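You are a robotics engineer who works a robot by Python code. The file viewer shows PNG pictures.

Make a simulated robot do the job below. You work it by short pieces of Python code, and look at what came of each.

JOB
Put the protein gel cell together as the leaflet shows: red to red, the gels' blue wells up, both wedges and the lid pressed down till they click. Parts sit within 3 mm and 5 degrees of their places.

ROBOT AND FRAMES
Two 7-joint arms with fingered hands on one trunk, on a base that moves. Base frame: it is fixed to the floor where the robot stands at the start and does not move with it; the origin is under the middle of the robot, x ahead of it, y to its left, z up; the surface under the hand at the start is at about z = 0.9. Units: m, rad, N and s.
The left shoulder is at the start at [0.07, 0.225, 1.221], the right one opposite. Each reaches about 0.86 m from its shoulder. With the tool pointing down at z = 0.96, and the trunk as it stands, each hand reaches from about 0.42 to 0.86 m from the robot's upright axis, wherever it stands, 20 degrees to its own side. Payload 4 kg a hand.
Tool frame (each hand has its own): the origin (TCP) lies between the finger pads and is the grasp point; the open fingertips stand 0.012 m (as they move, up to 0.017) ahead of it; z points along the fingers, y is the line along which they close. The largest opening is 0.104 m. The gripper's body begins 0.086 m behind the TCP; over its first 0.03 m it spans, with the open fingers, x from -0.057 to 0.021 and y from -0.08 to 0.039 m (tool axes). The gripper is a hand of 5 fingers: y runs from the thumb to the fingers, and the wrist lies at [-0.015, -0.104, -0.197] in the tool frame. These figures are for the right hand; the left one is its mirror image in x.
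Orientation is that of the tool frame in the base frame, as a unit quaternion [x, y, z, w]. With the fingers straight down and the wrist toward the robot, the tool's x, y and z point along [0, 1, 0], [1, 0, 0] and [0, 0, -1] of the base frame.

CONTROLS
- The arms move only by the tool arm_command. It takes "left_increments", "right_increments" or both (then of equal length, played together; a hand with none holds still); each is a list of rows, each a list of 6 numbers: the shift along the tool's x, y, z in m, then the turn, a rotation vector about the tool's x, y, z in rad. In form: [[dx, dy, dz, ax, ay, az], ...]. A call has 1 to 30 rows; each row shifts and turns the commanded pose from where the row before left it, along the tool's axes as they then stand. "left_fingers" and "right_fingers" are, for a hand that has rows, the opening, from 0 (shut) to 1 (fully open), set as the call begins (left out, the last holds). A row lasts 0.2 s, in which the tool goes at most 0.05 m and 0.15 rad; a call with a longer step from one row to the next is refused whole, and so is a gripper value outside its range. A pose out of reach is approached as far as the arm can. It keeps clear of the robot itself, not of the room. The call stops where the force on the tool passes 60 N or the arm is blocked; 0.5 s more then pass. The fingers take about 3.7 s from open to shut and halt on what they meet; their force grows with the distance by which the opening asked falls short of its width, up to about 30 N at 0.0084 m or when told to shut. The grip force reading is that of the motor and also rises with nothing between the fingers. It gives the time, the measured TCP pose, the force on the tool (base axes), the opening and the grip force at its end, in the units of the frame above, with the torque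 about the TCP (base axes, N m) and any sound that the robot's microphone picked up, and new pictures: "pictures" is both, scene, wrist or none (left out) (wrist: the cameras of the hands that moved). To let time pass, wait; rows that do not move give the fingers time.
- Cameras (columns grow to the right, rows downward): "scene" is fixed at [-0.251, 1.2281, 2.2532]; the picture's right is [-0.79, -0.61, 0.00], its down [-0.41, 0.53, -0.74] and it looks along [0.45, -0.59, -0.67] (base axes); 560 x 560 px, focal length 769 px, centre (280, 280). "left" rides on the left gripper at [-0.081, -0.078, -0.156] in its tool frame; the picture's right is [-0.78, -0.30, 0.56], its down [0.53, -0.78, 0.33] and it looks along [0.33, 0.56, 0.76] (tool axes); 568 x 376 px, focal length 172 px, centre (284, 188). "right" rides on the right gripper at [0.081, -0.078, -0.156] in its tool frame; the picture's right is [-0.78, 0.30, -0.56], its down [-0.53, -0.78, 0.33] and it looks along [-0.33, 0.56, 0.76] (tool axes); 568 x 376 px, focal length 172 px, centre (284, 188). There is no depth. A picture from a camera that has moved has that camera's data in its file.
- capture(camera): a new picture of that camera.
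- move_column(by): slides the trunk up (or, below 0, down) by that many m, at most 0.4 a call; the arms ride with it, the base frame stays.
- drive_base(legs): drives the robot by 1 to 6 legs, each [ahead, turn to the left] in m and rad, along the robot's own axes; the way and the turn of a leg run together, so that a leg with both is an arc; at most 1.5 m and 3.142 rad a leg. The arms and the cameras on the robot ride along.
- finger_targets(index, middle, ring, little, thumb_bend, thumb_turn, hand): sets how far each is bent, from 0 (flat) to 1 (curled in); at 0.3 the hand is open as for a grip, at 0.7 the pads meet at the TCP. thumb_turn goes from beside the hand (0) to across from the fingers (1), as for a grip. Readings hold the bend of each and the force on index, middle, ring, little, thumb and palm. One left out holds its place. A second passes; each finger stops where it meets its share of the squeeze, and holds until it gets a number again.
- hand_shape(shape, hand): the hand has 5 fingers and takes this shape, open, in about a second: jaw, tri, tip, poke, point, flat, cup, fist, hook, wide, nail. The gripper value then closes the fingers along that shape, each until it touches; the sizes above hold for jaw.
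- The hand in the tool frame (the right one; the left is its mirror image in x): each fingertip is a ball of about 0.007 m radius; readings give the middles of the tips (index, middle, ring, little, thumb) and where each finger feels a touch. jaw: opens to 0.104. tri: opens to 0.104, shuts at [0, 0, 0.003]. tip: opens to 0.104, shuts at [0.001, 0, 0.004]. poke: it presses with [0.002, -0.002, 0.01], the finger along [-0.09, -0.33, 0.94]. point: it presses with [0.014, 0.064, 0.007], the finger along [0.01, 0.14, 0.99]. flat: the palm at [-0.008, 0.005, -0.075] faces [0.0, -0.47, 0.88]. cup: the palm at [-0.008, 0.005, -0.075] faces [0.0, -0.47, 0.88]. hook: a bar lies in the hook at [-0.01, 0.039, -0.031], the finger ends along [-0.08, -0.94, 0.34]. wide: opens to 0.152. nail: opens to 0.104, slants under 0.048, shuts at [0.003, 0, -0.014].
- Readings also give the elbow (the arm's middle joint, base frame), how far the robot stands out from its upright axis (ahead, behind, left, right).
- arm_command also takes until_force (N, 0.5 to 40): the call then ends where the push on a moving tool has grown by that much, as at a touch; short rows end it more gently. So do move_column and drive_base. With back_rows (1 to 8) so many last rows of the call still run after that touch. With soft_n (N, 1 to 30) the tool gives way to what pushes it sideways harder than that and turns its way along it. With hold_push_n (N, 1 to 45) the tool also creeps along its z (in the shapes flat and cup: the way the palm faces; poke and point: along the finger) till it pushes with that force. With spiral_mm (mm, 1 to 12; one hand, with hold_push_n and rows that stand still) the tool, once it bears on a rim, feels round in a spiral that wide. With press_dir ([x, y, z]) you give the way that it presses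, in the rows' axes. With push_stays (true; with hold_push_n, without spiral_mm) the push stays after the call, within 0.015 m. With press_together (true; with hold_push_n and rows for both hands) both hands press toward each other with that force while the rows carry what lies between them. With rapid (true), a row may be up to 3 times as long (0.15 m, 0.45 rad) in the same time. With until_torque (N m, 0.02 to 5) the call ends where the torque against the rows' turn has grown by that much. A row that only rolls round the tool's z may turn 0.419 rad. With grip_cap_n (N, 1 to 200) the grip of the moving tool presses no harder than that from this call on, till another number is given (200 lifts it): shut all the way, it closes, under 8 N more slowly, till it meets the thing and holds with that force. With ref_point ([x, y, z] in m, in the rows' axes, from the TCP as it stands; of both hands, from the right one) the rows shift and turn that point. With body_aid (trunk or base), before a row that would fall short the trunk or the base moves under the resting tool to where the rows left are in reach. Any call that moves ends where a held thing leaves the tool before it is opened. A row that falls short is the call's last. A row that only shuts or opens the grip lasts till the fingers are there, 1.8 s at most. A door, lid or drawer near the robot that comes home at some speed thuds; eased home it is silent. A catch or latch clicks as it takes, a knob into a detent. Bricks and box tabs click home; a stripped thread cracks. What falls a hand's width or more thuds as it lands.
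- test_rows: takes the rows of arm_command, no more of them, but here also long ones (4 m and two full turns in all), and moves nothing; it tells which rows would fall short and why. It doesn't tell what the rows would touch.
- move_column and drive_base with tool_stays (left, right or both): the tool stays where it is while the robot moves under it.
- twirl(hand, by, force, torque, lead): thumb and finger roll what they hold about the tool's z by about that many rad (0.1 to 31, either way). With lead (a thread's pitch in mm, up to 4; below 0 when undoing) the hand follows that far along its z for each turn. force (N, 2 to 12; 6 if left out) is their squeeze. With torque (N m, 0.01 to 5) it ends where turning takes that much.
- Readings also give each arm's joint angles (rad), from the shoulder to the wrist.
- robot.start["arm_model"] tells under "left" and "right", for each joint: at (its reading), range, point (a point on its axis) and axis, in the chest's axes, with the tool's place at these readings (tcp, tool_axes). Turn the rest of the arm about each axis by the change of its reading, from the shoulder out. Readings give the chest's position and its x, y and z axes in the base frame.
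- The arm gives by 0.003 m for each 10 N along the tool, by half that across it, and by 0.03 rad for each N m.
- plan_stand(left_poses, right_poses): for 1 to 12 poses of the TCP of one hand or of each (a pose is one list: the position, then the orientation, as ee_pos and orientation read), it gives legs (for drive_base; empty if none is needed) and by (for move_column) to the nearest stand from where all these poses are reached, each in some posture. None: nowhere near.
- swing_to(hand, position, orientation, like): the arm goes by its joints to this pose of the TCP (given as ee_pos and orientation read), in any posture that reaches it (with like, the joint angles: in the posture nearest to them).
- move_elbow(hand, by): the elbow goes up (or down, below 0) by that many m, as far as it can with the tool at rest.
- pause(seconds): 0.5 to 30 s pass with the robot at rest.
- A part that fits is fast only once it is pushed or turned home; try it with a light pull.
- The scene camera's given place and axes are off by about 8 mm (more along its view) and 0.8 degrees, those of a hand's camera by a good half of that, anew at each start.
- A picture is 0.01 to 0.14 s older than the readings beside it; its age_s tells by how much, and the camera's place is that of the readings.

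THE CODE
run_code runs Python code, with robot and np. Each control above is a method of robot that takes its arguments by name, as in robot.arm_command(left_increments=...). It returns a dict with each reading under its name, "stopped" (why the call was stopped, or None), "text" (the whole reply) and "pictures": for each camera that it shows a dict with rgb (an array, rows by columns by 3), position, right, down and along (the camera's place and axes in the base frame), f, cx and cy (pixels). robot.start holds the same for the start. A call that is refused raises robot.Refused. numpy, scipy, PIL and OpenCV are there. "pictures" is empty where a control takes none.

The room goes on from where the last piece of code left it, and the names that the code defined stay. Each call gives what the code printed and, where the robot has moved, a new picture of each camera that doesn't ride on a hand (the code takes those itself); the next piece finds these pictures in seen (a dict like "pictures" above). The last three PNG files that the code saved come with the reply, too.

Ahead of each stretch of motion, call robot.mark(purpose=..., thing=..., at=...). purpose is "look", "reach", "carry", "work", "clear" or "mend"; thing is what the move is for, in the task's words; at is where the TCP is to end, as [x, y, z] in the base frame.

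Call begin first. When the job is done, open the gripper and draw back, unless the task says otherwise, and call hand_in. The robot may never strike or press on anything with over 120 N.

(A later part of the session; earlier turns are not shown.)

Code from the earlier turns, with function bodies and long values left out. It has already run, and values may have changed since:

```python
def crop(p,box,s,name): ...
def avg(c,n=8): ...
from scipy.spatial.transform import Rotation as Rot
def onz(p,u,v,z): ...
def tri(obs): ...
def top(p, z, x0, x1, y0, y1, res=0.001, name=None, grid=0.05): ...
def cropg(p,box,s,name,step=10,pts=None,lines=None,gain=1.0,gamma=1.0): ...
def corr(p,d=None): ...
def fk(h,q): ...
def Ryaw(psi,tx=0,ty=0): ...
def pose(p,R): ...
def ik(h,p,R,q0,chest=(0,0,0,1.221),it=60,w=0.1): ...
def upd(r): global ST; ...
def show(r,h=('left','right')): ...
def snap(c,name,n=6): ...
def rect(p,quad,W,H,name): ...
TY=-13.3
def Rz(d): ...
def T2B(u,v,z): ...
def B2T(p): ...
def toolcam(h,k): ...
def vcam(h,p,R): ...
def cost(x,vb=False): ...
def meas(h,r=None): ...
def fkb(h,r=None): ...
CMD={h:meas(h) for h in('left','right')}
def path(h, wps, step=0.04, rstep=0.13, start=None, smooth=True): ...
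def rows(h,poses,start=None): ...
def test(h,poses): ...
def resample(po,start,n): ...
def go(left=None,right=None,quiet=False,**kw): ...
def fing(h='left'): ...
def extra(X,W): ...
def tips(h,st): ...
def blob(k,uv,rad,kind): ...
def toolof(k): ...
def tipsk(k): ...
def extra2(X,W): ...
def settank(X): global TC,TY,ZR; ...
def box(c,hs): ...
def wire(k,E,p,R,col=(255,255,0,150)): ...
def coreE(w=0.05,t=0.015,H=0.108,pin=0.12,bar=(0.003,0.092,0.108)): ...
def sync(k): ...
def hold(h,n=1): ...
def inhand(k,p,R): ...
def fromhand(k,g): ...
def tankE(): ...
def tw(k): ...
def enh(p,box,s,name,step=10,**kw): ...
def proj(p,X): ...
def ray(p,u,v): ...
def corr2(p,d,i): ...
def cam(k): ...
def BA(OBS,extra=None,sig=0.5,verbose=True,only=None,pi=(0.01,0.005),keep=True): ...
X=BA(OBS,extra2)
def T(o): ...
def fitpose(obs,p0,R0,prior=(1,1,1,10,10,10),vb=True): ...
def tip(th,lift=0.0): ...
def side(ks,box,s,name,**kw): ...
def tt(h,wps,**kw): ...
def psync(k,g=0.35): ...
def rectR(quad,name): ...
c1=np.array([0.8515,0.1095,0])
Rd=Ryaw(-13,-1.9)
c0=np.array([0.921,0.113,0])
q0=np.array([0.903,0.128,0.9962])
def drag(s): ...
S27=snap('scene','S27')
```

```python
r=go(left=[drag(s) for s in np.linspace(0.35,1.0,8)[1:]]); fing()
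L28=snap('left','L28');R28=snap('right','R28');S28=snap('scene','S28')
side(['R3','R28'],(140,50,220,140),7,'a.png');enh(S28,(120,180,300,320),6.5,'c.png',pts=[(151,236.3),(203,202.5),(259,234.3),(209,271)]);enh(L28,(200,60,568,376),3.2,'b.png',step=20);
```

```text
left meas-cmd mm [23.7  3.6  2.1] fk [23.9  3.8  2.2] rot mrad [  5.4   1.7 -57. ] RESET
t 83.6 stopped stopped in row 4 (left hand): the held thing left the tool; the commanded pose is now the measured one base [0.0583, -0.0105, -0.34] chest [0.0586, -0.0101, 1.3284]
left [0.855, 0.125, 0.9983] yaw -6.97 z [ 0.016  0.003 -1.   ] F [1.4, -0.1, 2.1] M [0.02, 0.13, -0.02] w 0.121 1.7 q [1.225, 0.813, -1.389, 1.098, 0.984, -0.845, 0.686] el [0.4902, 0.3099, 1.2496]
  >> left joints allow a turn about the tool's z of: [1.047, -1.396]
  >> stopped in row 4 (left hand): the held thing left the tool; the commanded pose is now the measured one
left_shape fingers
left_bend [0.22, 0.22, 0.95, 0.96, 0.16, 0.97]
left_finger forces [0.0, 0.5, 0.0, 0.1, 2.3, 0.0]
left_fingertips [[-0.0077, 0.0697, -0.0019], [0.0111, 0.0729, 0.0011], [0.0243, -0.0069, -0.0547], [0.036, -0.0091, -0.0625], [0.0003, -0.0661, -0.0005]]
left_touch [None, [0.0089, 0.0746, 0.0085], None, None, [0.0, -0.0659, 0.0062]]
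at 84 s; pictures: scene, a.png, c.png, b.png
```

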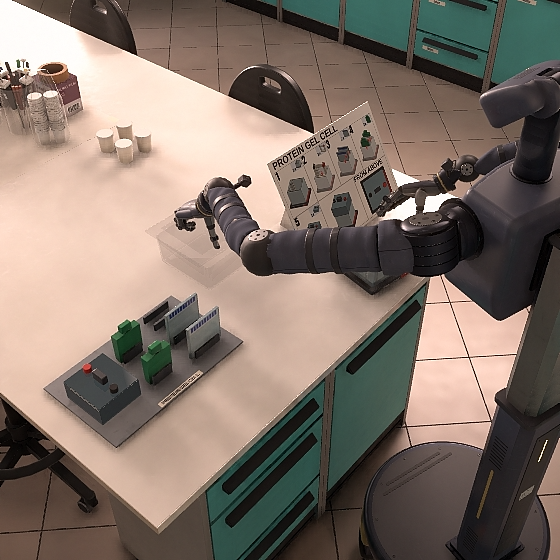

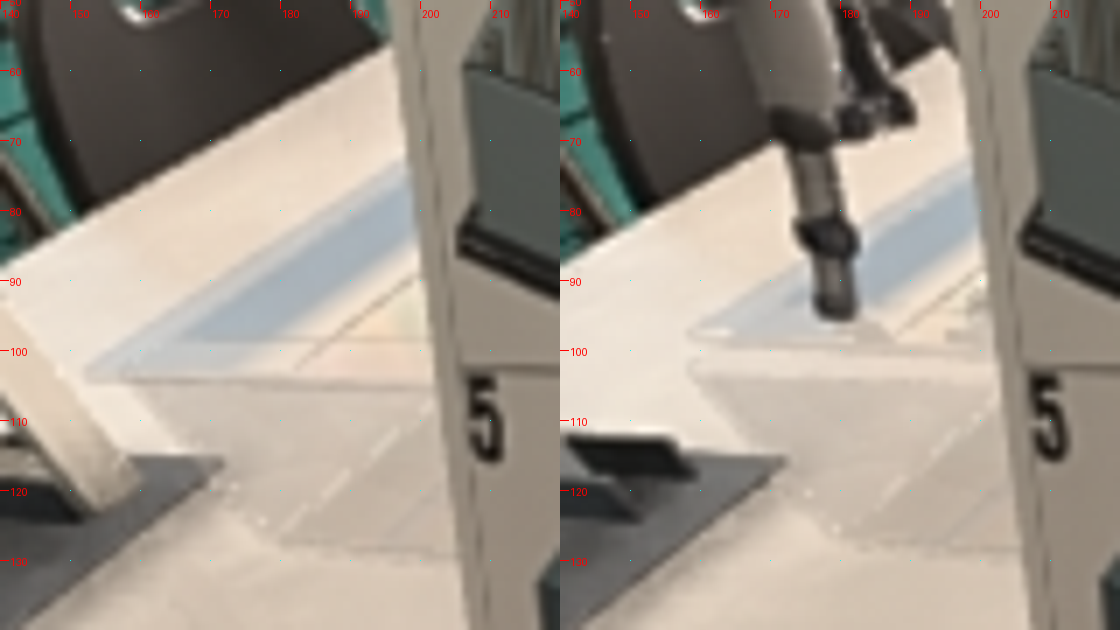

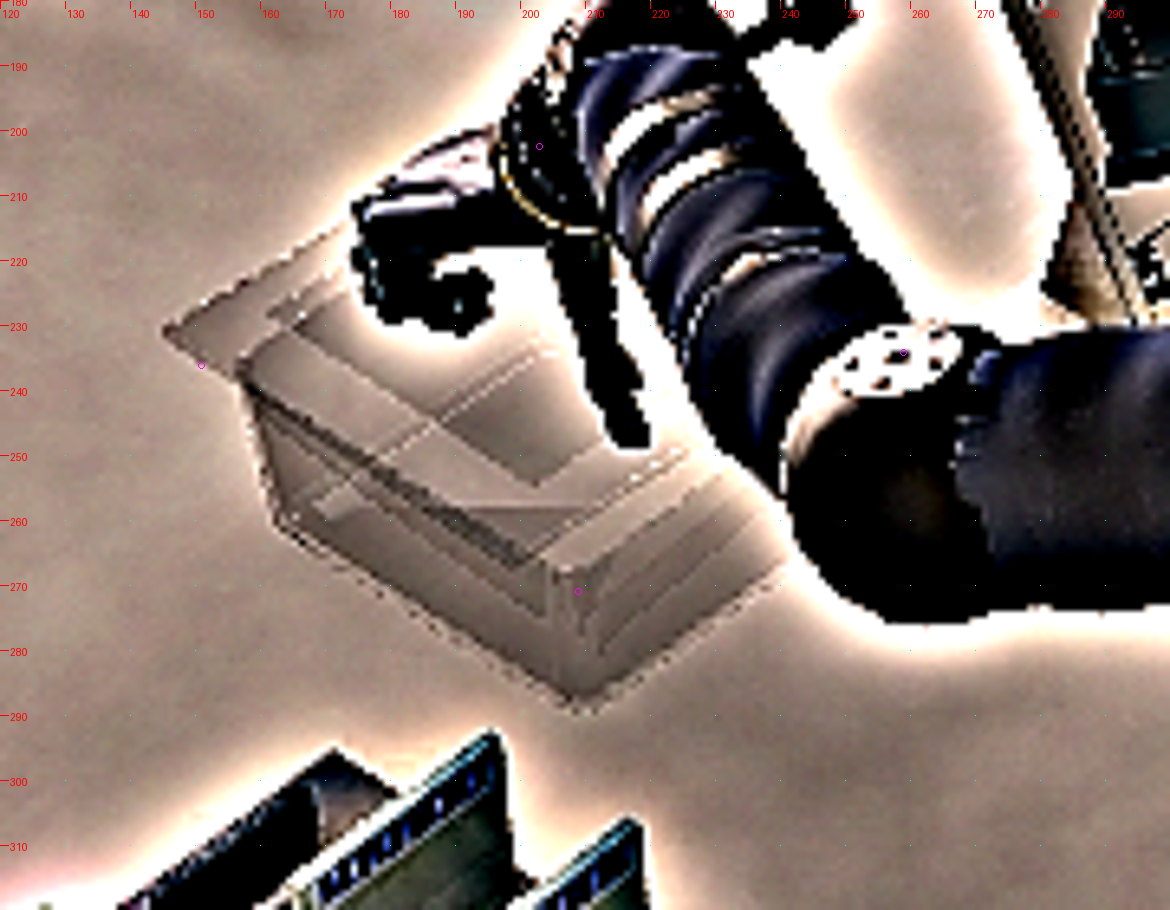

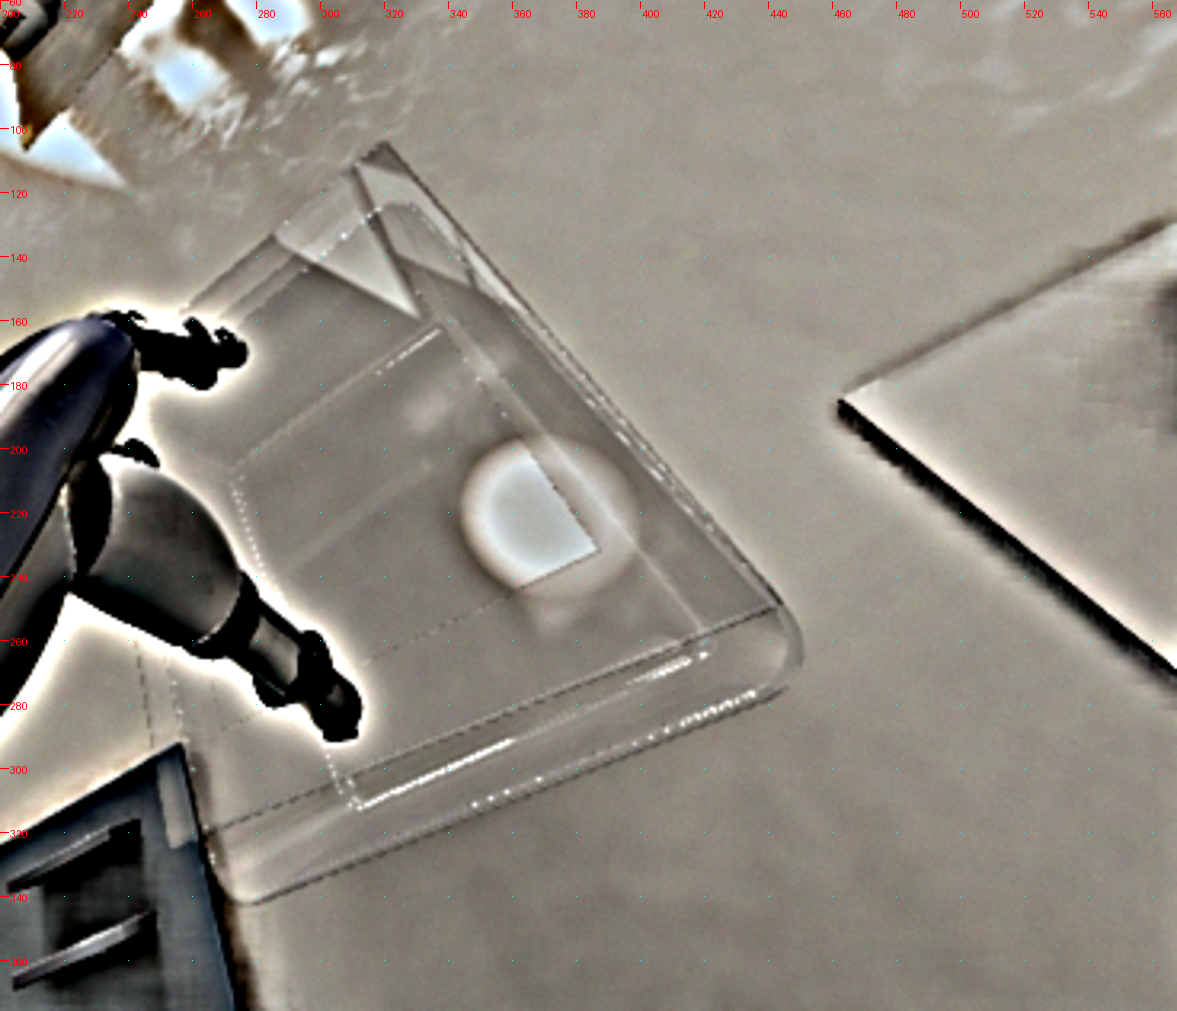

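```python
A=np.array([onz(cam('S28'),144.3,230.8,0.9885),onz(cam('R28'),157.3,98.5,0.9885)]); Bq=np.array([onz(cam('S0'),151,236.3,0.9885),onz(cam('R3'),151.5,104,0.9885)])
print(A,Bq,onz(cam('L28'),443,249.5,0.9885),onz(cam('L28'),320,104,0.9885))
ang=np.degrees(np.arctan2(*(Bq[0]-Bq[1])[[1,0]])-np.arctan2(*(A[0]-A[1])[[1,0]])); print(ang)
p_=CMD['left'][0]; ca=A.mean(0)*[1,1,0]; cb=Bq.mean(0)*[1,1,0]; ang=float(np.clip(ang,2,4)); q0=p_-[0,0,0.0015]
pl=[(ca+(cb-ca)*s+Rz(ang*s)@(q0-ca),Ryaw(-7+ang*s,-0.4)) for s in np.linspace(0,1,6)]
r=go(left=pl); fing()
L29=snap('left','L29');R29=snap('right','R29');S29=snap('scene','S29')
side(['R3','R29'],(140,50,220,140),7,'a.png');enh(S29,(120,180,300,320),6.5,'c.png',pts=[(151,236.3),(203,202.5),(259,234.3),(209,271)]);enh(L29,(200,60,568,376),3.2,'b.png',step=20);
```

```text
[[0.9921785  0.19151197 0.9885    ]
 [0.78264288 0.22097594 0.9885    ]] [[0.96187025 0.19749679 0.9885    ]
 [0.74778142 0.20650823 0.9885    ]] [0.76191391 0.02979643 0.9885    ] [0.96842697 0.00632441 0.9885    ]
5.593922681231969
left meas-cmd mm [1.6 1.3 0.6] fk [ 0.8 -1.   2.4] rot mrad [ 2.8 -7.2 -2.8] 
t 85.3 stopped None base [0.0583, -0.0105, -0.34] chest [0.0578, -0.0105, 1.3275]
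left [0.8298, 0.12, 0.9974] yaw -3.16 z [ 0.014  0.002 -1.   ] F [-0.7, 0.1, 4.7] M [0.03, -0.28, 0.03] w 0.1211 2.0 q [1.206, 0.862, -1.389, 1.258, 0.874, -0.925, 0.885] el [0.4862, 0.3293, 1.2455]
  >> left joints allow a turn about the tool's z of: [1.222, -1.396]
left_shape fingers
left_bend [0.22, 0.22, 0.95, 0.96, 0.16, 0.97]
left_finger forces [0.0, 3.7, 0.0, 0.1, 0.2, 0.1]
left_fingertips [[-0.0077, 0.0697, -0.0019], [0.0124, 0.0732, 0.0023], [0.0243, -0.0069, -0.0547], [0.036, -0.0091, -0.0625], [0.0003, -0.0661, -0.0005]]
left_touch [None, [0.0093, 0.077, 0.0094], None, None, [0.0001, -0.0656, 0.0078]]
at 85 s; pictures: scene, a.png, c.png, b.png
```

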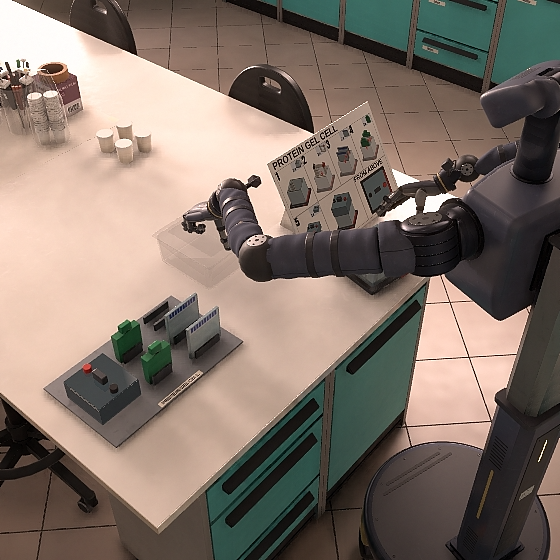

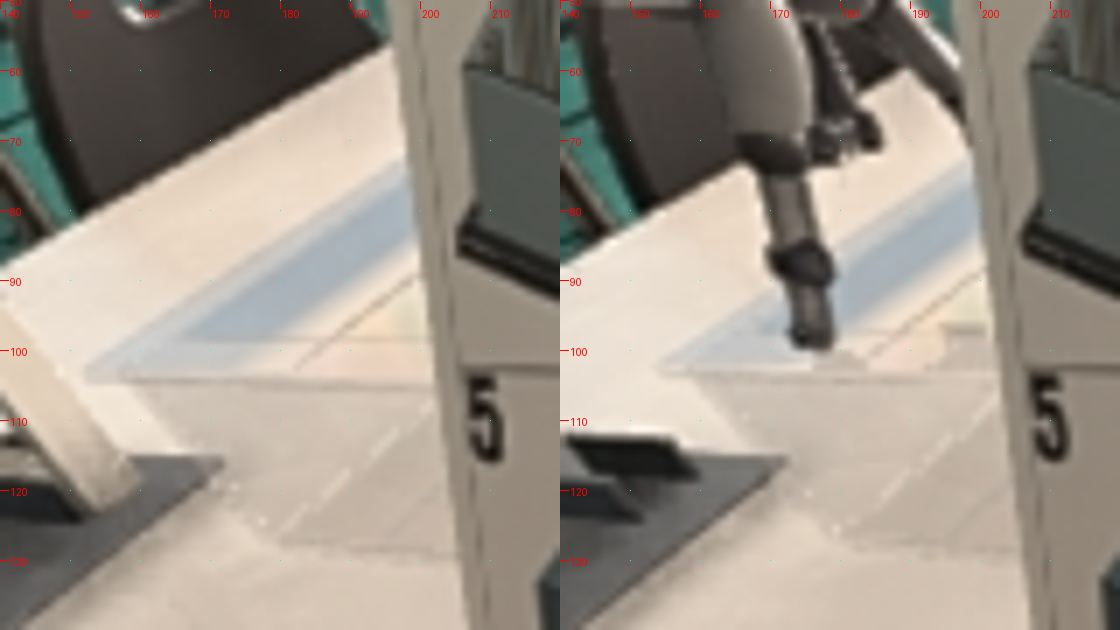

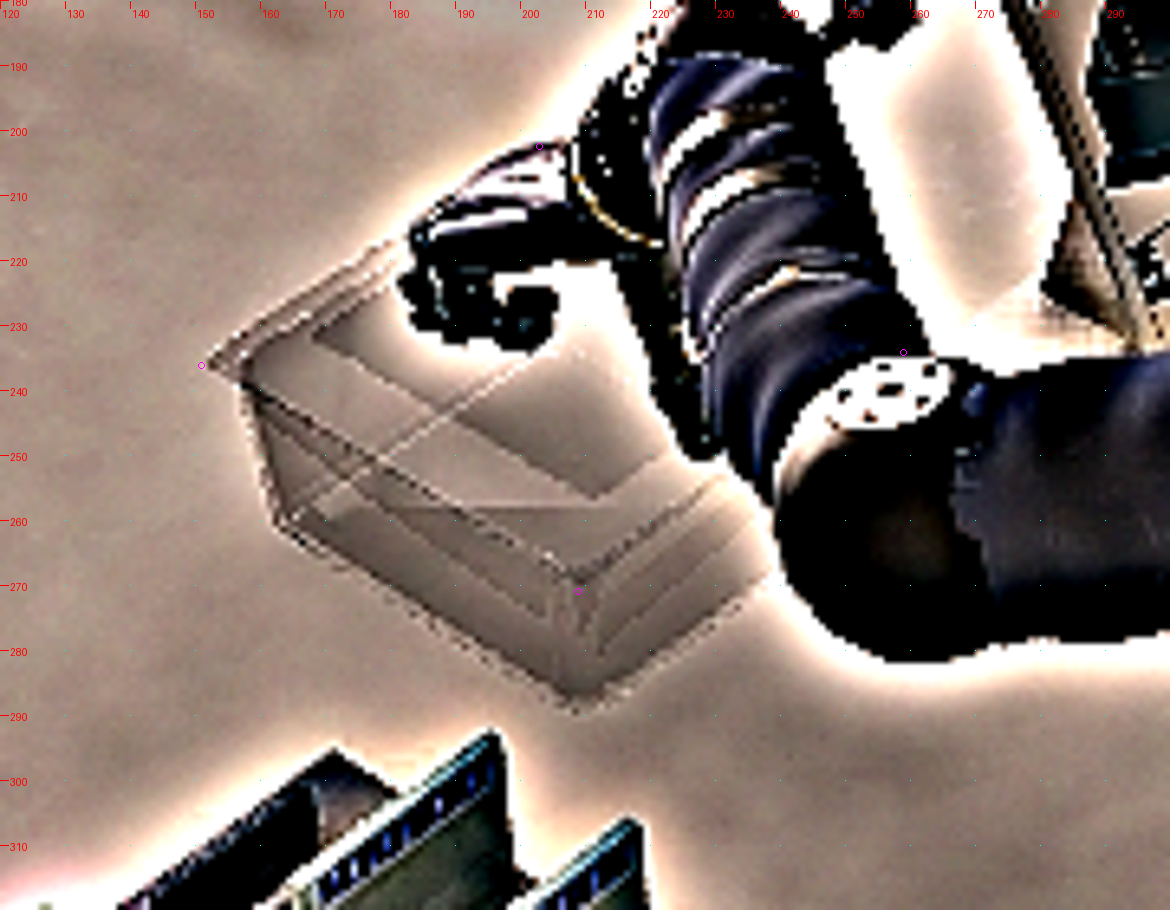

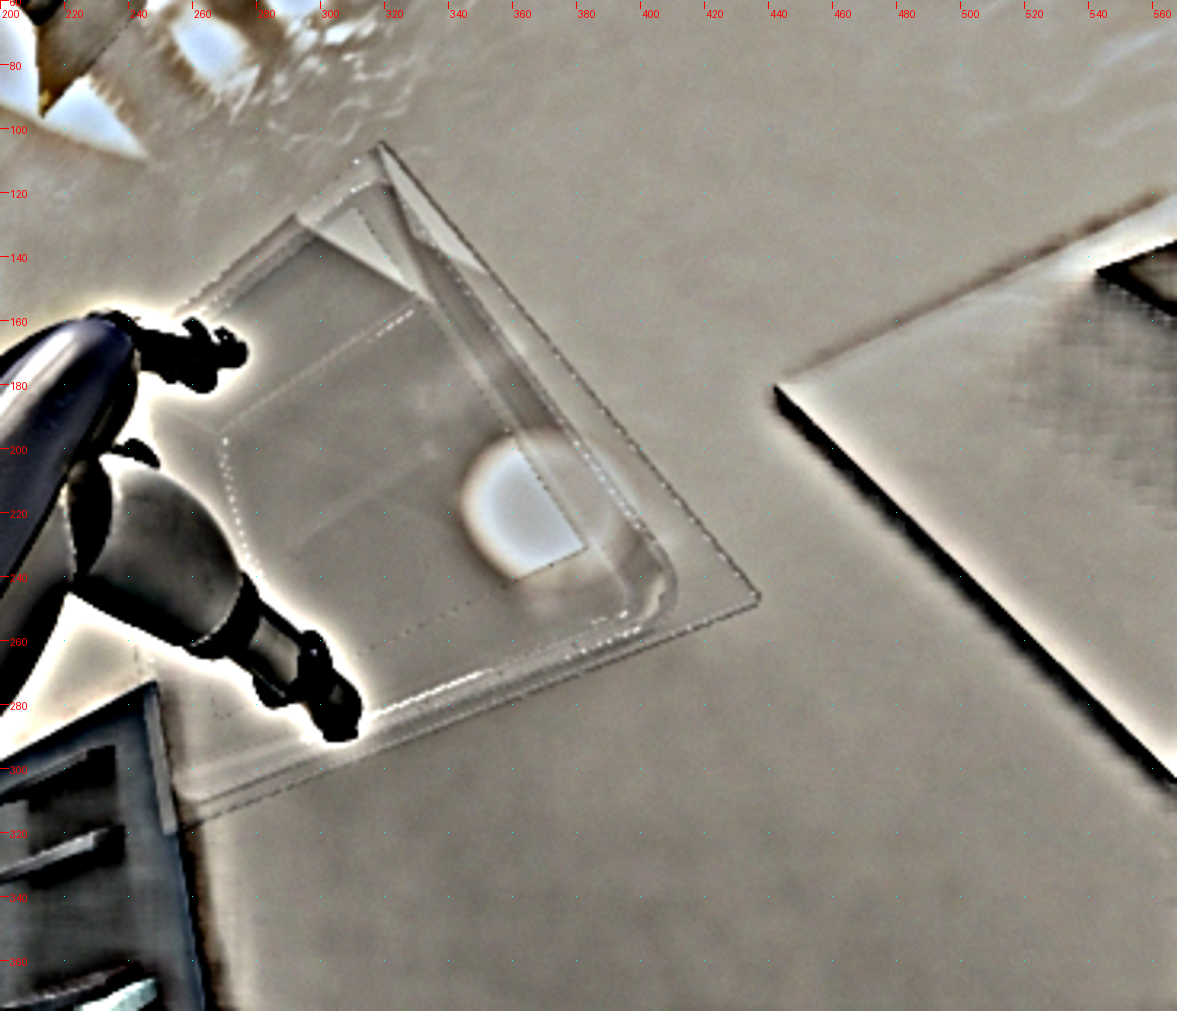

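```python
p_,Rm=toolof('L21')
for uv,xx in [((138,201),-0.008),((173,185),-0.015),((165,165),-0.016)]:
    o,d=ray(cam('R21'),*uv); t=(xx-(o-p_)@Rm[:,0])/(d@Rm[:,0]); print((Rm.T@(o+t*d-p_)).round(4))
robot.mark(purpose='clear',thing='lid of the clear box',at=[0.83,0.12,1.02])
p_,R_=CMD['left']
r=go(left=[(p_+[0,0,0.008],R_),(p_+[0,0,0.025],R_)],quiet=True); print(r['stopped'])
g2=(X['g2R']+X['g2L'])/2; g1=(X['g1R']+X['g1L'])/2; print(g1,g2)
robot.mark(purpose='reach',thing='gel',at=[g2[0],g2[1],0.998])
pl=path('left',[([0.82,0.14,1.05],Ryaw(-3)),([0.74,0.29,1.06],Ryaw(-3)),([g2[0]+0.001,g2[1],1.035],Ryaw(-2.9))],step=0.022)
r=go(left=pl,left_fingers=0.26); fing()
L30=snap('left','L30');R30=snap('right','R30');S30=snap('scene','S30')
GE=box([0,0,0.05],[0.0035,0.05,0.05])
pg2=g2-[0,0,0.1];pg1=g1-[0,0,0.1]
cropg(L30,(240,170,420,330),7,'a.png',lines=wire('L30',GE,pg2,Rz(-2.9))+wire('L30',GE,pg1,Rz(-2.9)));cropg(R30,(50,60,170,170),9,'b.png',lines=wire('R30',GE,pg2,Rz(-2.9))+wire('R30',GE,pg1,Rz(-2.9)),pts=proj(cam('R30'),tipsk('L30')));
```

```text
[-0.008  -0.0186 -0.0187]
[-0.015   0.0141 -0.0111]
[-0.016   0.0225 -0.035 ]
left meas-cmd mm [-0.9  0.4 -2.7] fk [-0.6  0.8 -2.3] rot mrad [-2.7 -1.4 -1.4] RESET
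stopped in row 2 (left hand): the held thing left the tool; the commanded pose is now the measured one
[0.64189686 0.35635266 1.00752218] [0.71132057 0.35339909 1.00771031]
left meas-cmd mm [0.1 0.1 0.2] fk [ 1.3 -0.8  1.9] rot mrad [-2.8  2.9 -3.1] 
t 89.2 stopped None base [0.0583, -0.0105, -0.34] chest [0.0592, -0.0115, 1.3284]
left [0.7124, 0.3535, 1.0352] yaw -3.08 z [-0.003 -0.003 -1.   ] F [-0.6, -0.5, 0.8] M [0.0, -0.01, 0.02] w 0.0263 0.1 q [1.058, 1.562, -1.342, 1.648, 1.197, -0.71, 0.576] el [0.3331, 0.4794, 1.3218]
  >> left joints allow a turn about the tool's z of: [1.92, -2.967]
left_shape tri
left_bend [0.6, 0.6, 0.95, 0.96, 0.6, 1.0]
left_finger forces [0.0, 0.0, 0.0, 0.1, 0.1, 0.1]
left_fingertips [[-0.0083, 0.0206, 0.0042], [0.0089, 0.0198, 0.0033], [0.0243, -0.0069, -0.0547], [0.0355, -0.0076, -0.0617], [0.0, -0.0205, 0.0036]]
at 89 s; pictures: scene, a.png, b.png
```

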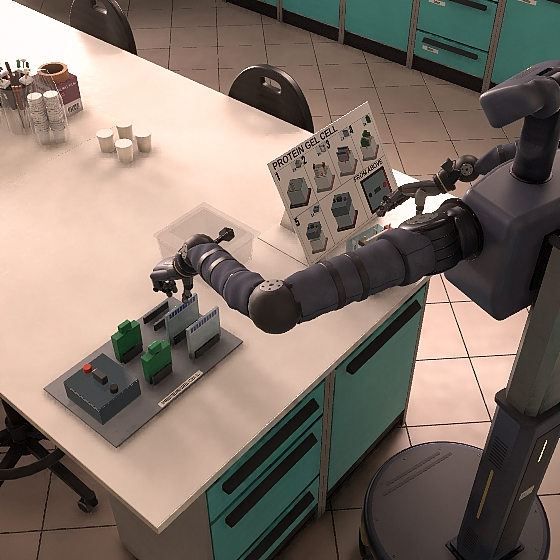

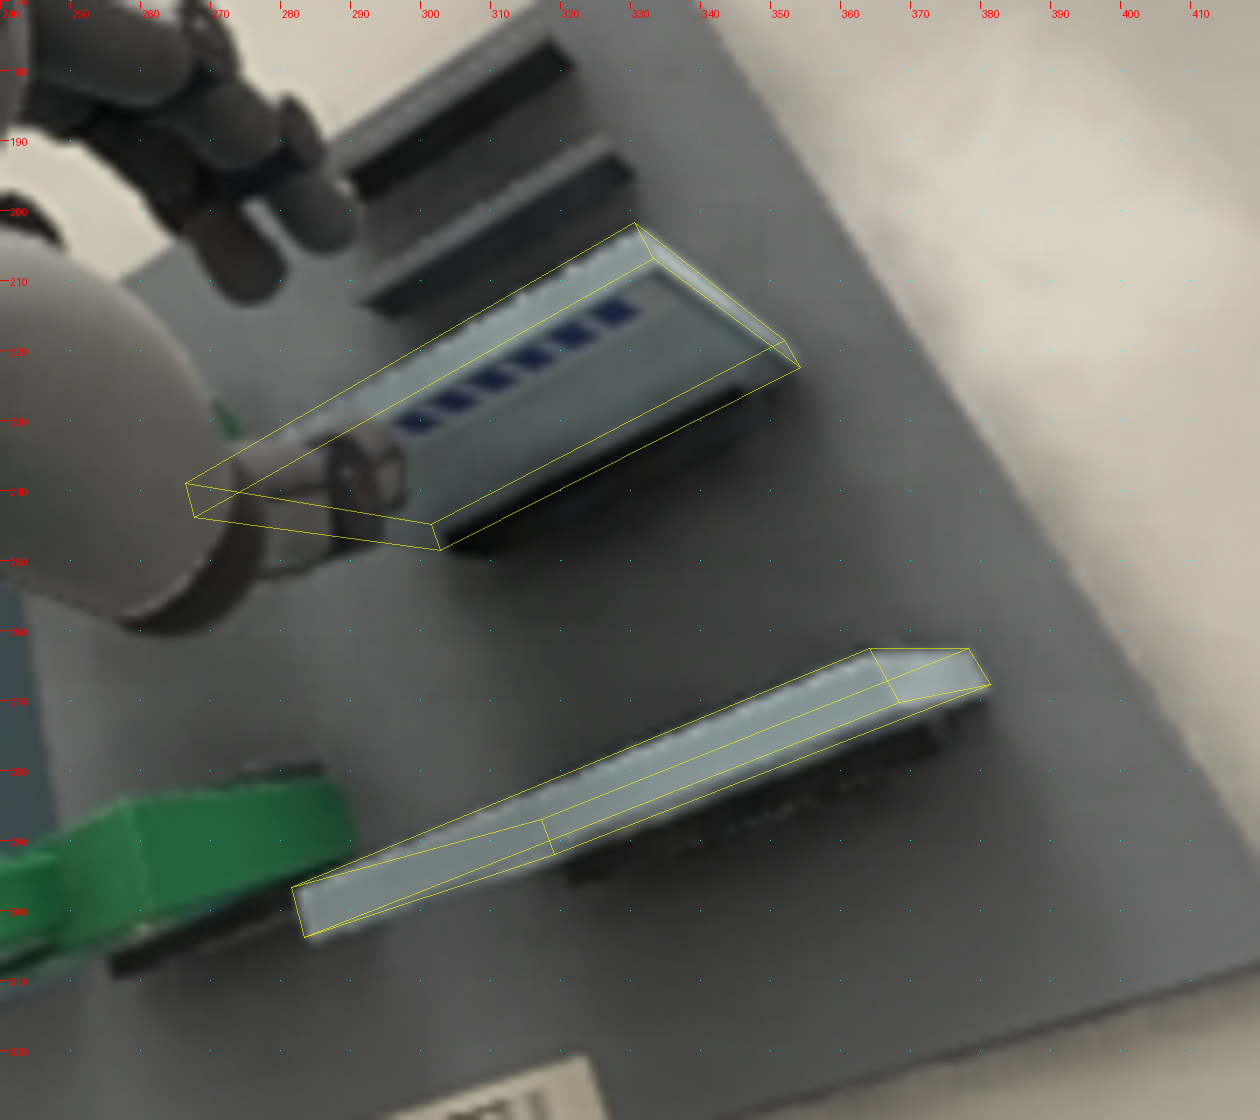

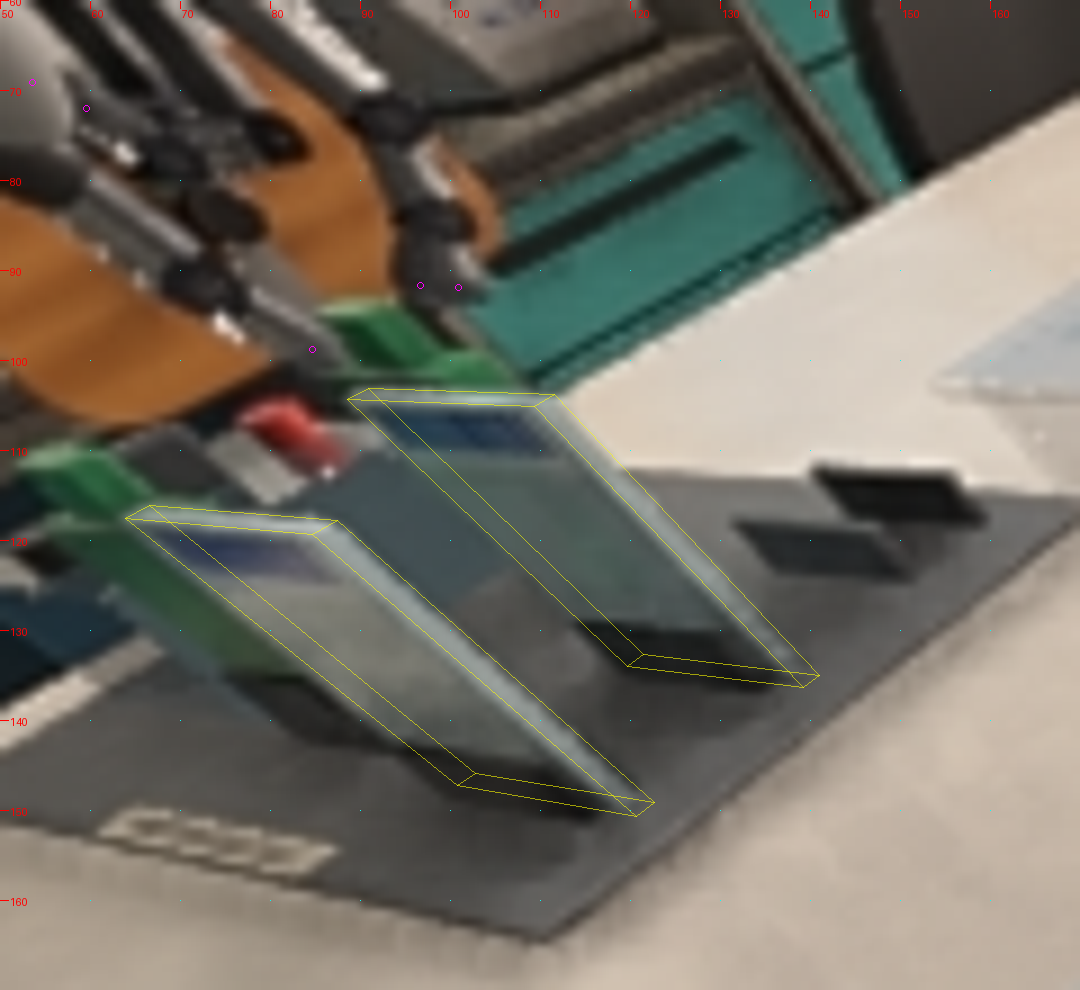

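```python
psync('L30'); pg=np.array([0.7116,0.3534,0.9975]); Rg=Ryaw(-2.9)
r=go(left=path('left',[(pg,Rg)],step=0.015),quiet=True)
r=go(left=hold('left',1),left_fingers=0.0,grip_cap_n=16); fing()
L31=snap('left','L31');R31=snap('right','R31'); print(tipsk('L31').round(4))
robot.mark(purpose='carry',thing='gel',at=list(T2B(0.024,0,1.03)))
r=go(left=[(pg+[0,0,dz],Rg) for dz in(0.006,0.016,0.028)]); fing()
L32=snap('left','L32');R32=snap('right','R32')
G=inhand('L31',pg2-[0.0007,0,0],Rz(-2.9)); print(G)
side(['L31','L32'],(255,170,365,265),6,'a.png',lines=wire('L32',GE,*fromhand('L32',G)));cropg(R32,(50,60,170,170),9,'b.png',lines=wire('R32',GE,*fromhand('L32',G)),pts=proj(cam('R32'),tipsk('L32')));
```

```text
left meas-cmd mm [ 0.1 -0.8  1.2] fk [-0.  -0.8  2. ] rot mrad [-2.8  2.9 -3.1] 
left meas-cmd mm [ 0.5 -0.8  1. ] fk [ 0.5 -0.9  1.6] rot mrad [ 0.1  2.8 -3.1] 
t 92.1 stopped None base [0.0583, -0.0105, -0.34] chest [0.0591, -0.0113, 1.3284]
left [0.7121, 0.3526, 0.9985] yaw -3.08 z [-0.003  0.    -1.   ] F [1.1, 0.3, 1.1] M [0.02, -0.02, -0.04] w 0.0011 15.9 q [0.997, 1.527, -1.381, 1.614, 1.129, -0.62, 0.644] el [0.3391, 0.4792, 1.3138]
  >> left joints allow a turn about the tool's z of: [0.175, -2.967]
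left_shape tri
left_bend [0.69, 0.69, 0.98, 0.99, 0.7, 1.0]
left_finger forces [7.3, 9.8, 0.0, 0.1, 16.9, 0.0]
left_fingertips [[-0.0083, 0.0092, 0.0037], [0.0082, 0.0086, 0.0035], [0.0257, -0.0079, -0.0602], [0.0358, -0.0072, -0.0646], [-0.0002, -0.0081, 0.0029]]
left_touch [[-0.0089, 0.0045, 0.0044], [0.0084, 0.0037, 0.0039], None, None, [0.0002, -0.0035, 0.0034]]
[[0.7215 0.3445 0.9935]
 [0.7218 0.361  0.9937]
 [0.7063 0.3793 1.0574]
 [0.7075 0.3894 1.0618]
 [0.7046 0.3535 0.9943]]
left meas-cmd mm [ 0.7 -0.4  0.2] fk [ 1.1 -2.4  1. ] rot mrad [ 0.1  2.8 -3.1] 
t 93.1 stopped None base [0.0583, -0.0105, -0.34] chest [0.0591, -0.0114, 1.3284]
left [0.7123, 0.353, 1.0257] yaw -3.08 z [-0.003  0.    -1.   ] F [-0.3, 0.1, 0.5] M [-0.03, 0.01, -0.02] w 0.0002 16.4 q [1.028, 1.553, -1.34, 1.644, 1.176, -0.686, 0.599] el [0.3341, 0.4772, 1.3205]
  >> left joints allow a turn about the tool's z of: [1.92, -2.967]
left_shape tri
left_bend [0.69, 0.69, 1.0, 1.0, 0.7, 1.0]
left_finger forces [7.2, 9.6, 0.0, 0.1, 16.7, 0.0]
left_fingertips [[-0.0093, 0.0085, 0.0041], [0.007, 0.0083, 0.0042], [0.0249, -0.0057, -0.0645], [0.0371, -0.0069, -0.0702], [-0.0013, -0.0081, 0.0031]]
left_touch [[-0.009, 0.0037, 0.0043], [0.0071, 0.0037, 0.0034], None, None, [-0.0009, -0.0033, 0.0035]]
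(array([-9.25998117e-06, -2.05855096e-03,  8.94696504e-02]), array([[ 3.15971403e-03,  9.99994928e-01,  3.99876120e-04],
       [ 9.99994770e-01, -3.15943704e-03, -6.91431437e-04],
       [-6.90164547e-04,  4.02058755e-04, -9.99999681e-01]]))
at 93 s; pictures: scene, a.png, b.png
```

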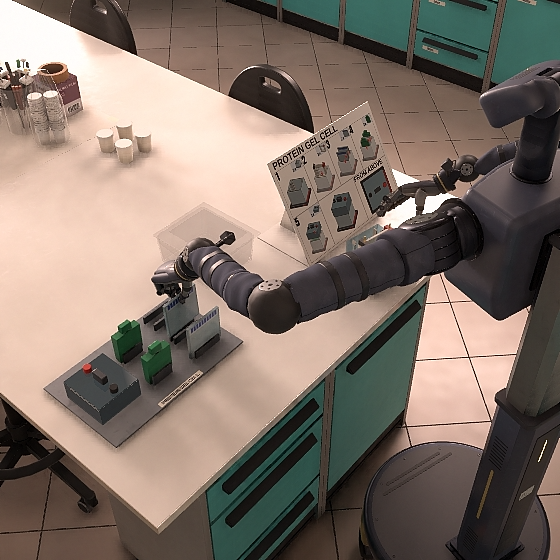

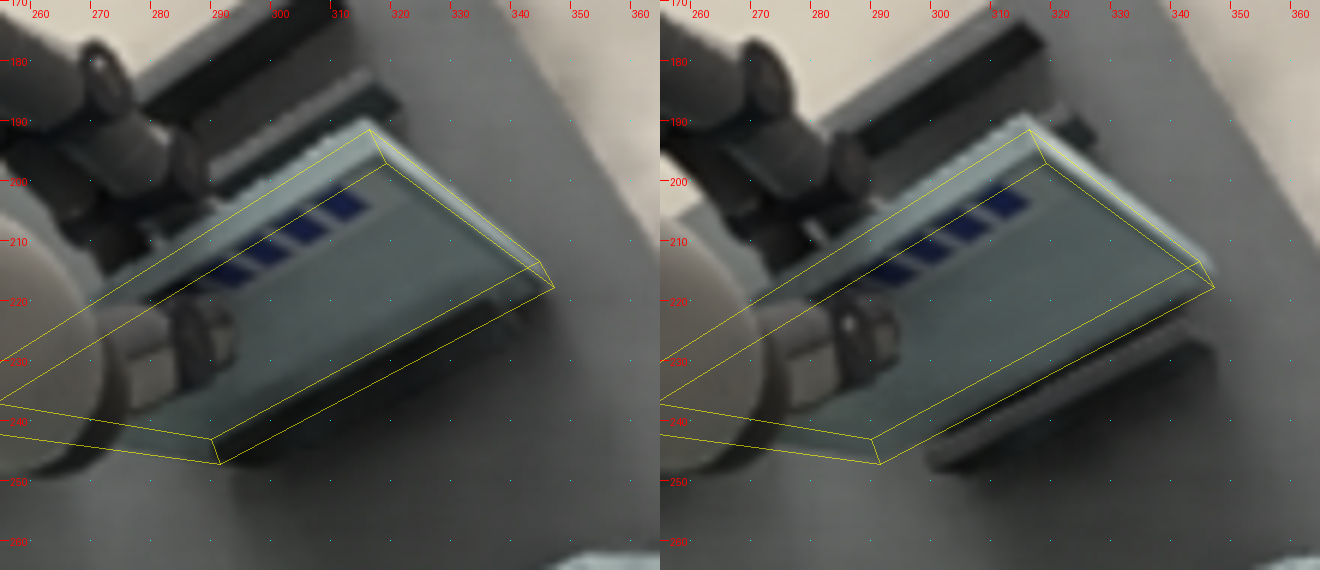

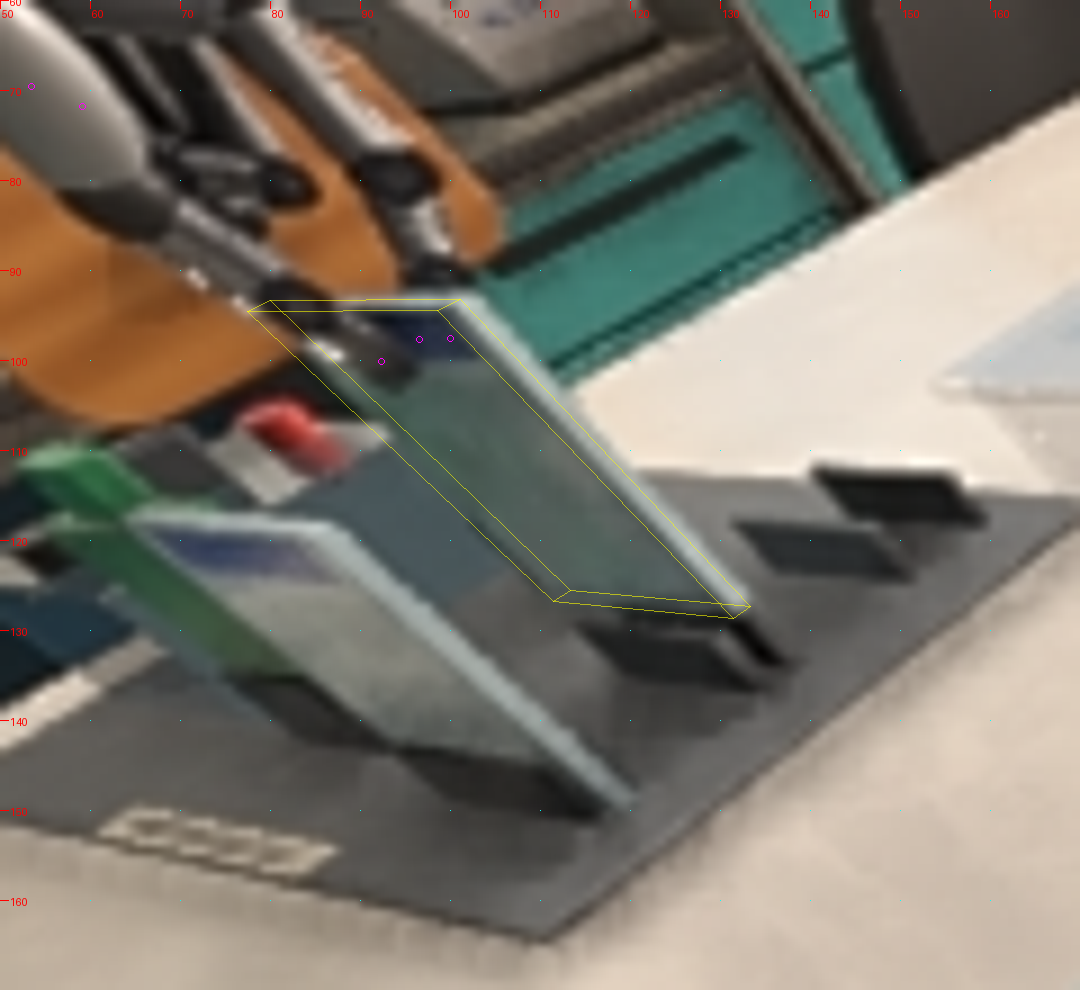

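```python
G=(np.array([0,0.0002,0.0893]),G[1]); psync('L32')
wps=[([0.70,0.28,1.026],Ryaw(-3.5)),([0.665,0.20,1.026],Ryaw(-7)),(T2B(0.075,0.23,1.04),Ryaw(-11)),(T2B(0.045,0.155,1.095),Ryaw(TY)),(T2B(0.033,0.10,1.11),Ryaw(TY)),(T2B(0.028,0.03,1.108),Ryaw(TY)),(T2B(0.024,-0.001,1.102),Ryaw(TY))]
pl=path('left',wps,step=0.02); print(len(pl))
if tt('left',pl):
    r=go(left=pl); fing()
    L33=snap('left','L33');R33=snap('right','R33')
    cropg(L33,(250,160,400,300),8,'a.png',lines=wire('L33',GE,*fromhand('L33',G))+tw('L33'));cropg(R33,(50,60,270,280),5.4,'b.png',lines=wire('R33',GE,*fromhand('L33',G))+tw('R33'))
    print(B2T(fromhand('L33',G)[0]),B2T(toolof('L33')[0]))
```

```text
28
every row is in reach
left meas-cmd mm [ 2.2 -1.6 -0.9] fk [ 2.4 -2.   0.3] rot mrad [ 5.6 -0.7  6.7] 
t 99.2 stopped None base [0.0583, -0.0105, -0.34] chest [0.0584, -0.0102, 1.327]
left [0.4948, -0.1278, 1.1011] yaw -13.4 z [ 0.001  0.006 -1.   ] F [0.0, 0.2, -0.7] M [0.03, -0.01, -0.04] w 0.0006 16.3 q [1.367, 0.436, -1.47, 2.173, 0.782, -1.822, 1.707] el [0.5261, 0.1905, 1.2653]
  >> left joints allow a turn about the tool's z of: [4.538, -1.92]
left_shape tri
left_bend [0.69, 0.7, 1.0, 1.0, 0.7, 1.0]
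left_finger forces [7.5, 9.1, 0.0, 0.1, 16.6, 0.0]
left_fingertips [[-0.0093, 0.0085, 0.0041], [0.0088, 0.008, 0.0041], [0.0251, -0.0039, -0.0661], [0.0368, -0.0044, -0.0706], [0.0002, -0.0087, 0.0027]]
left_touch [[-0.0088, 0.0042, 0.0044], [0.0096, 0.0033, 0.0038], None, None, [-0.0005, -0.0034, 0.0032]]
[ 0.02820947 -0.00222177  1.01217117] [ 0.02802586 -0.00275048  1.10146964]
at 99 s; pictures: scene, a.png, b.png
```

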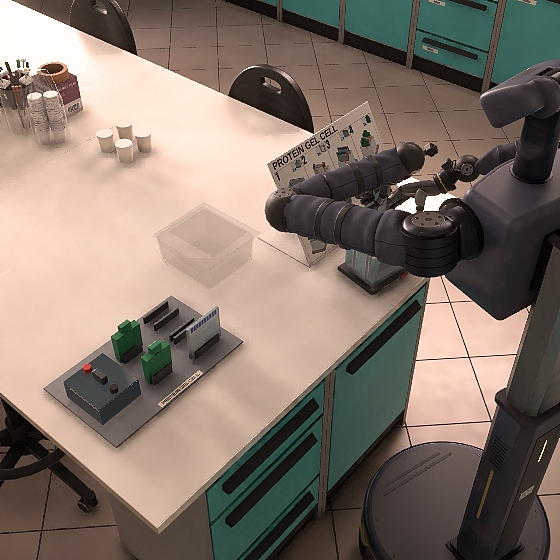

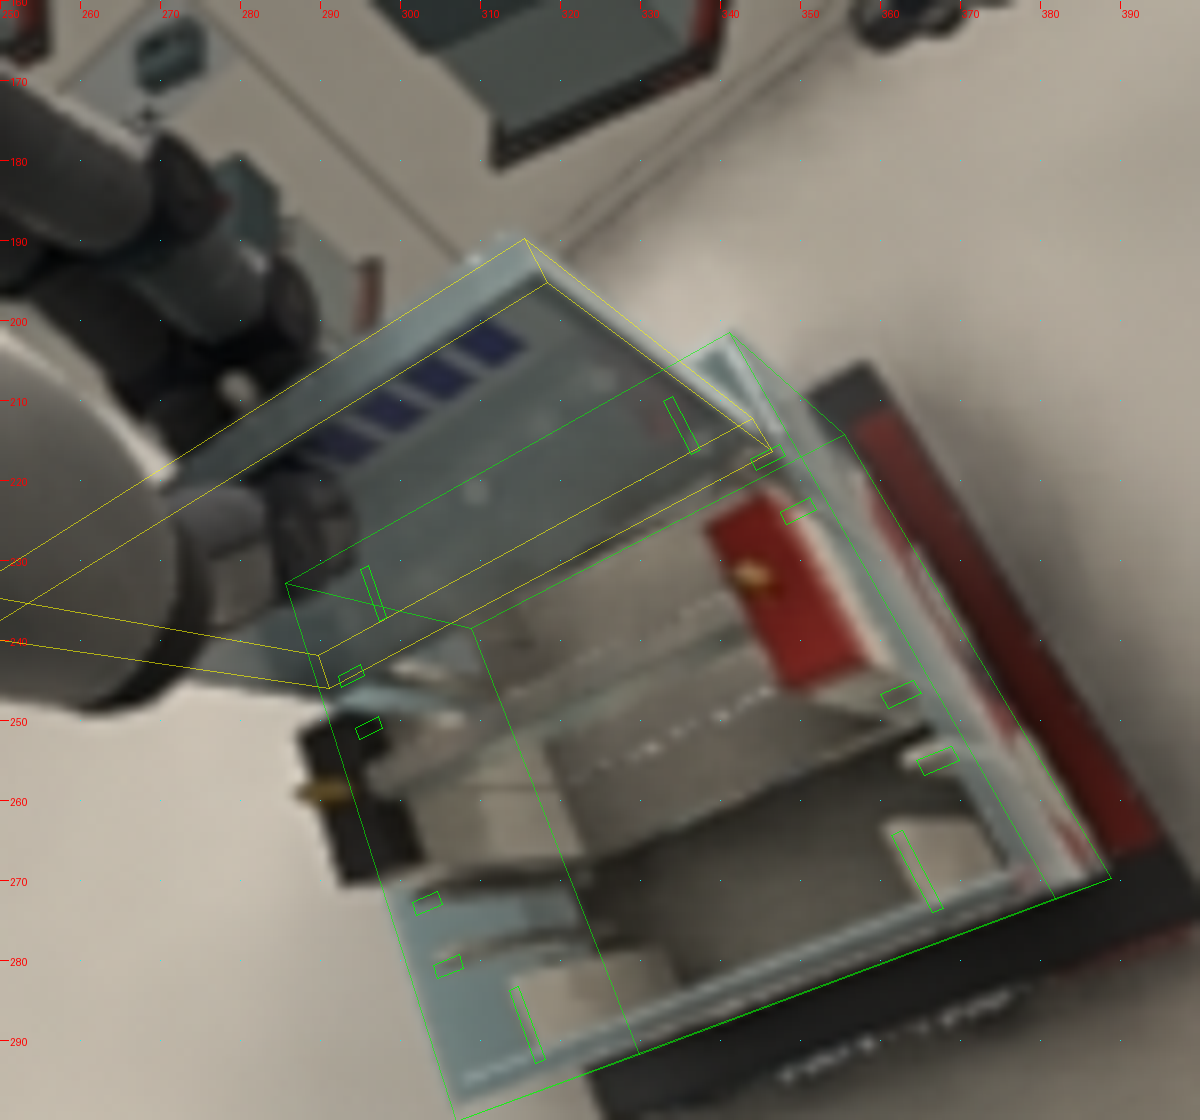

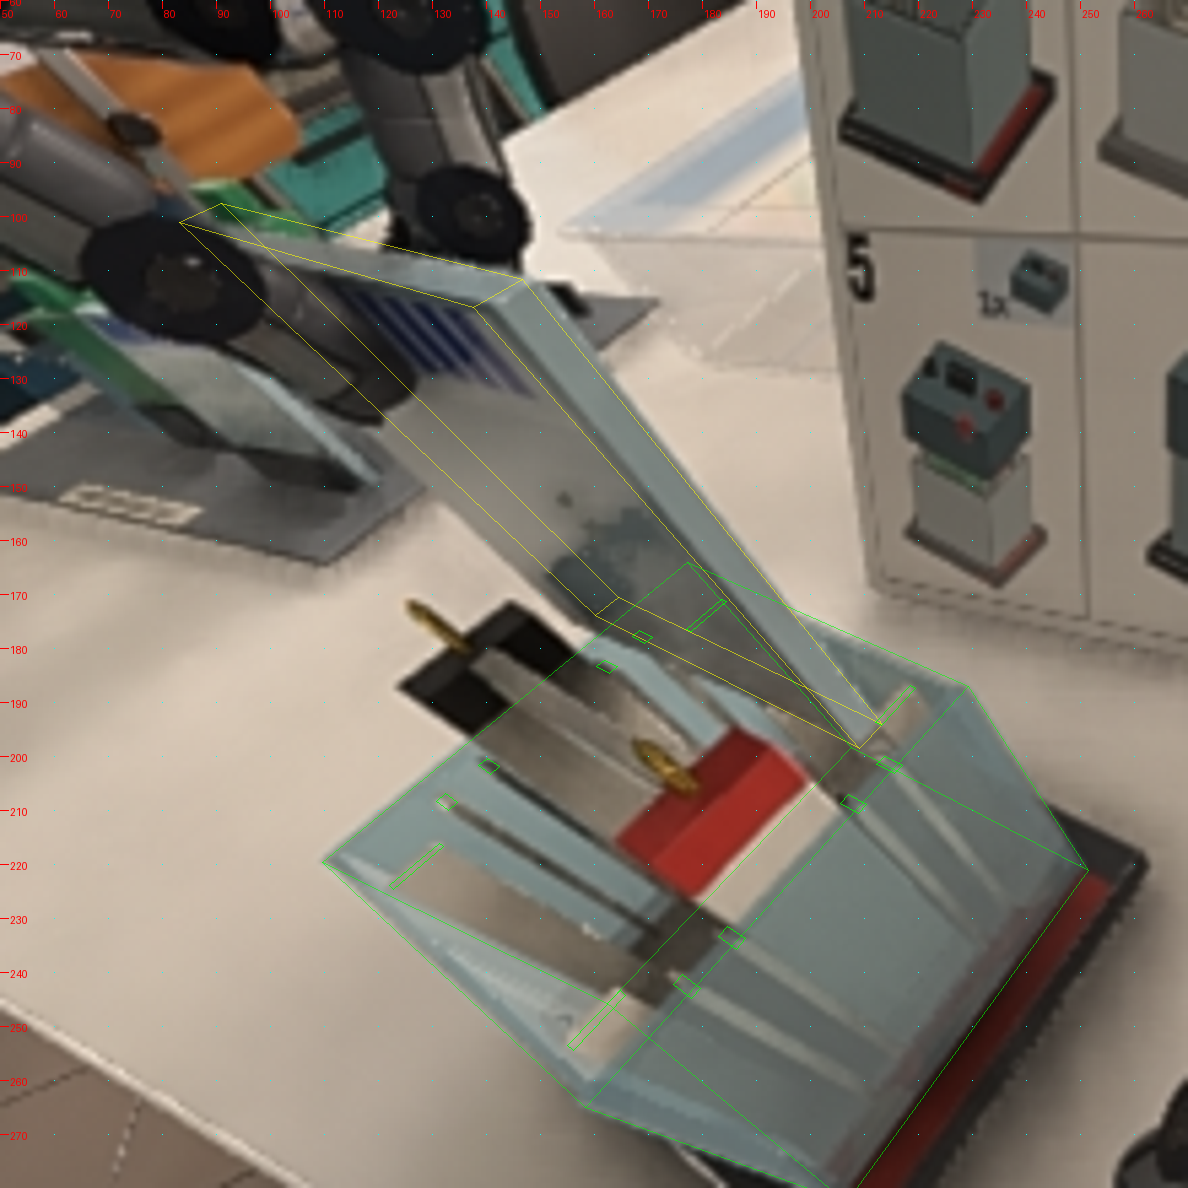

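```python
def nudge(du=0,dv=0,dz=0,dyaw=0,rot=(0,0)):
    p,R=CMD['left']; Rr=Rot.from_rotvec(Rz(TY)@np.radians([rot[0],rot[1],dyaw])).as_matrix()
    return (p+Rz(TY)@np.array([du,dv,dz])*1e-3,Rr@R)
def check(n,E_,G,boxL=(270,170,380,270),boxR=(120,130,240,250)):
    l=snap('left',f'L{n}');rr=snap('right',f'R{n}'); P_=fromhand(f'L{n}',G)
    cropg(l,boxL,10,'a.png',lines=wire(f'L{n}',E_,*P_,(255,255,0,110))+tw(f'L{n}'));cropg(rr,boxR,10,'b.png',lines=wire(f'R{n}',E_,*P_,(255,255,0,110))+tw(f'R{n}'));cropg(rr,boxR,10,'c.png')
    Rt=Rz(TY).T@P_[1]; print('part',(B2T(P_[0])*1e3).round(1),'rot',Rot.from_matrix(Rt).as_rotvec(degrees=True).round(2),'tool',(B2T(toolof(f'L{n}')[0])*1e3).round(1))
r=go(left=[nudge(-3,1,-1.5,-0.1),nudge(-4.4,1.5,-6,-0.2)]); check(34,GE,G)
```

```text
left meas-cmd mm [ 3.7 -1.   0.4] fk [ 3.6 -0.8  0.7] rot mrad [ 5.6 -0.7  0.2] 
t 99.9 stopped None base [0.0583, -0.0105, -0.34] chest [0.0599, -0.0097, 1.3269]
left [0.4924, -0.1247, 1.0964] yaw -13.97 z [ 0.001  0.006 -1.   ] F [-0.2, 0.5, 0.2] M [0.01, -0.04, 0.02] w 0.0006 15.7 q [1.353, 0.445, -1.478, 2.192, 0.766, -1.819, 1.71] el [0.5212, 0.1918, 1.262]
  >> left joints allow a turn about the tool's z of: [4.538, -1.222]
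part [2.2500e+01 6.0000e-01 1.0067e+03] rot [ 0.22 -0.11 -0.01] tool [2.210e+01 3.000e-01 1.096e+03]
at 100 s; pictures: scene, a.png, b.png, c.png
```

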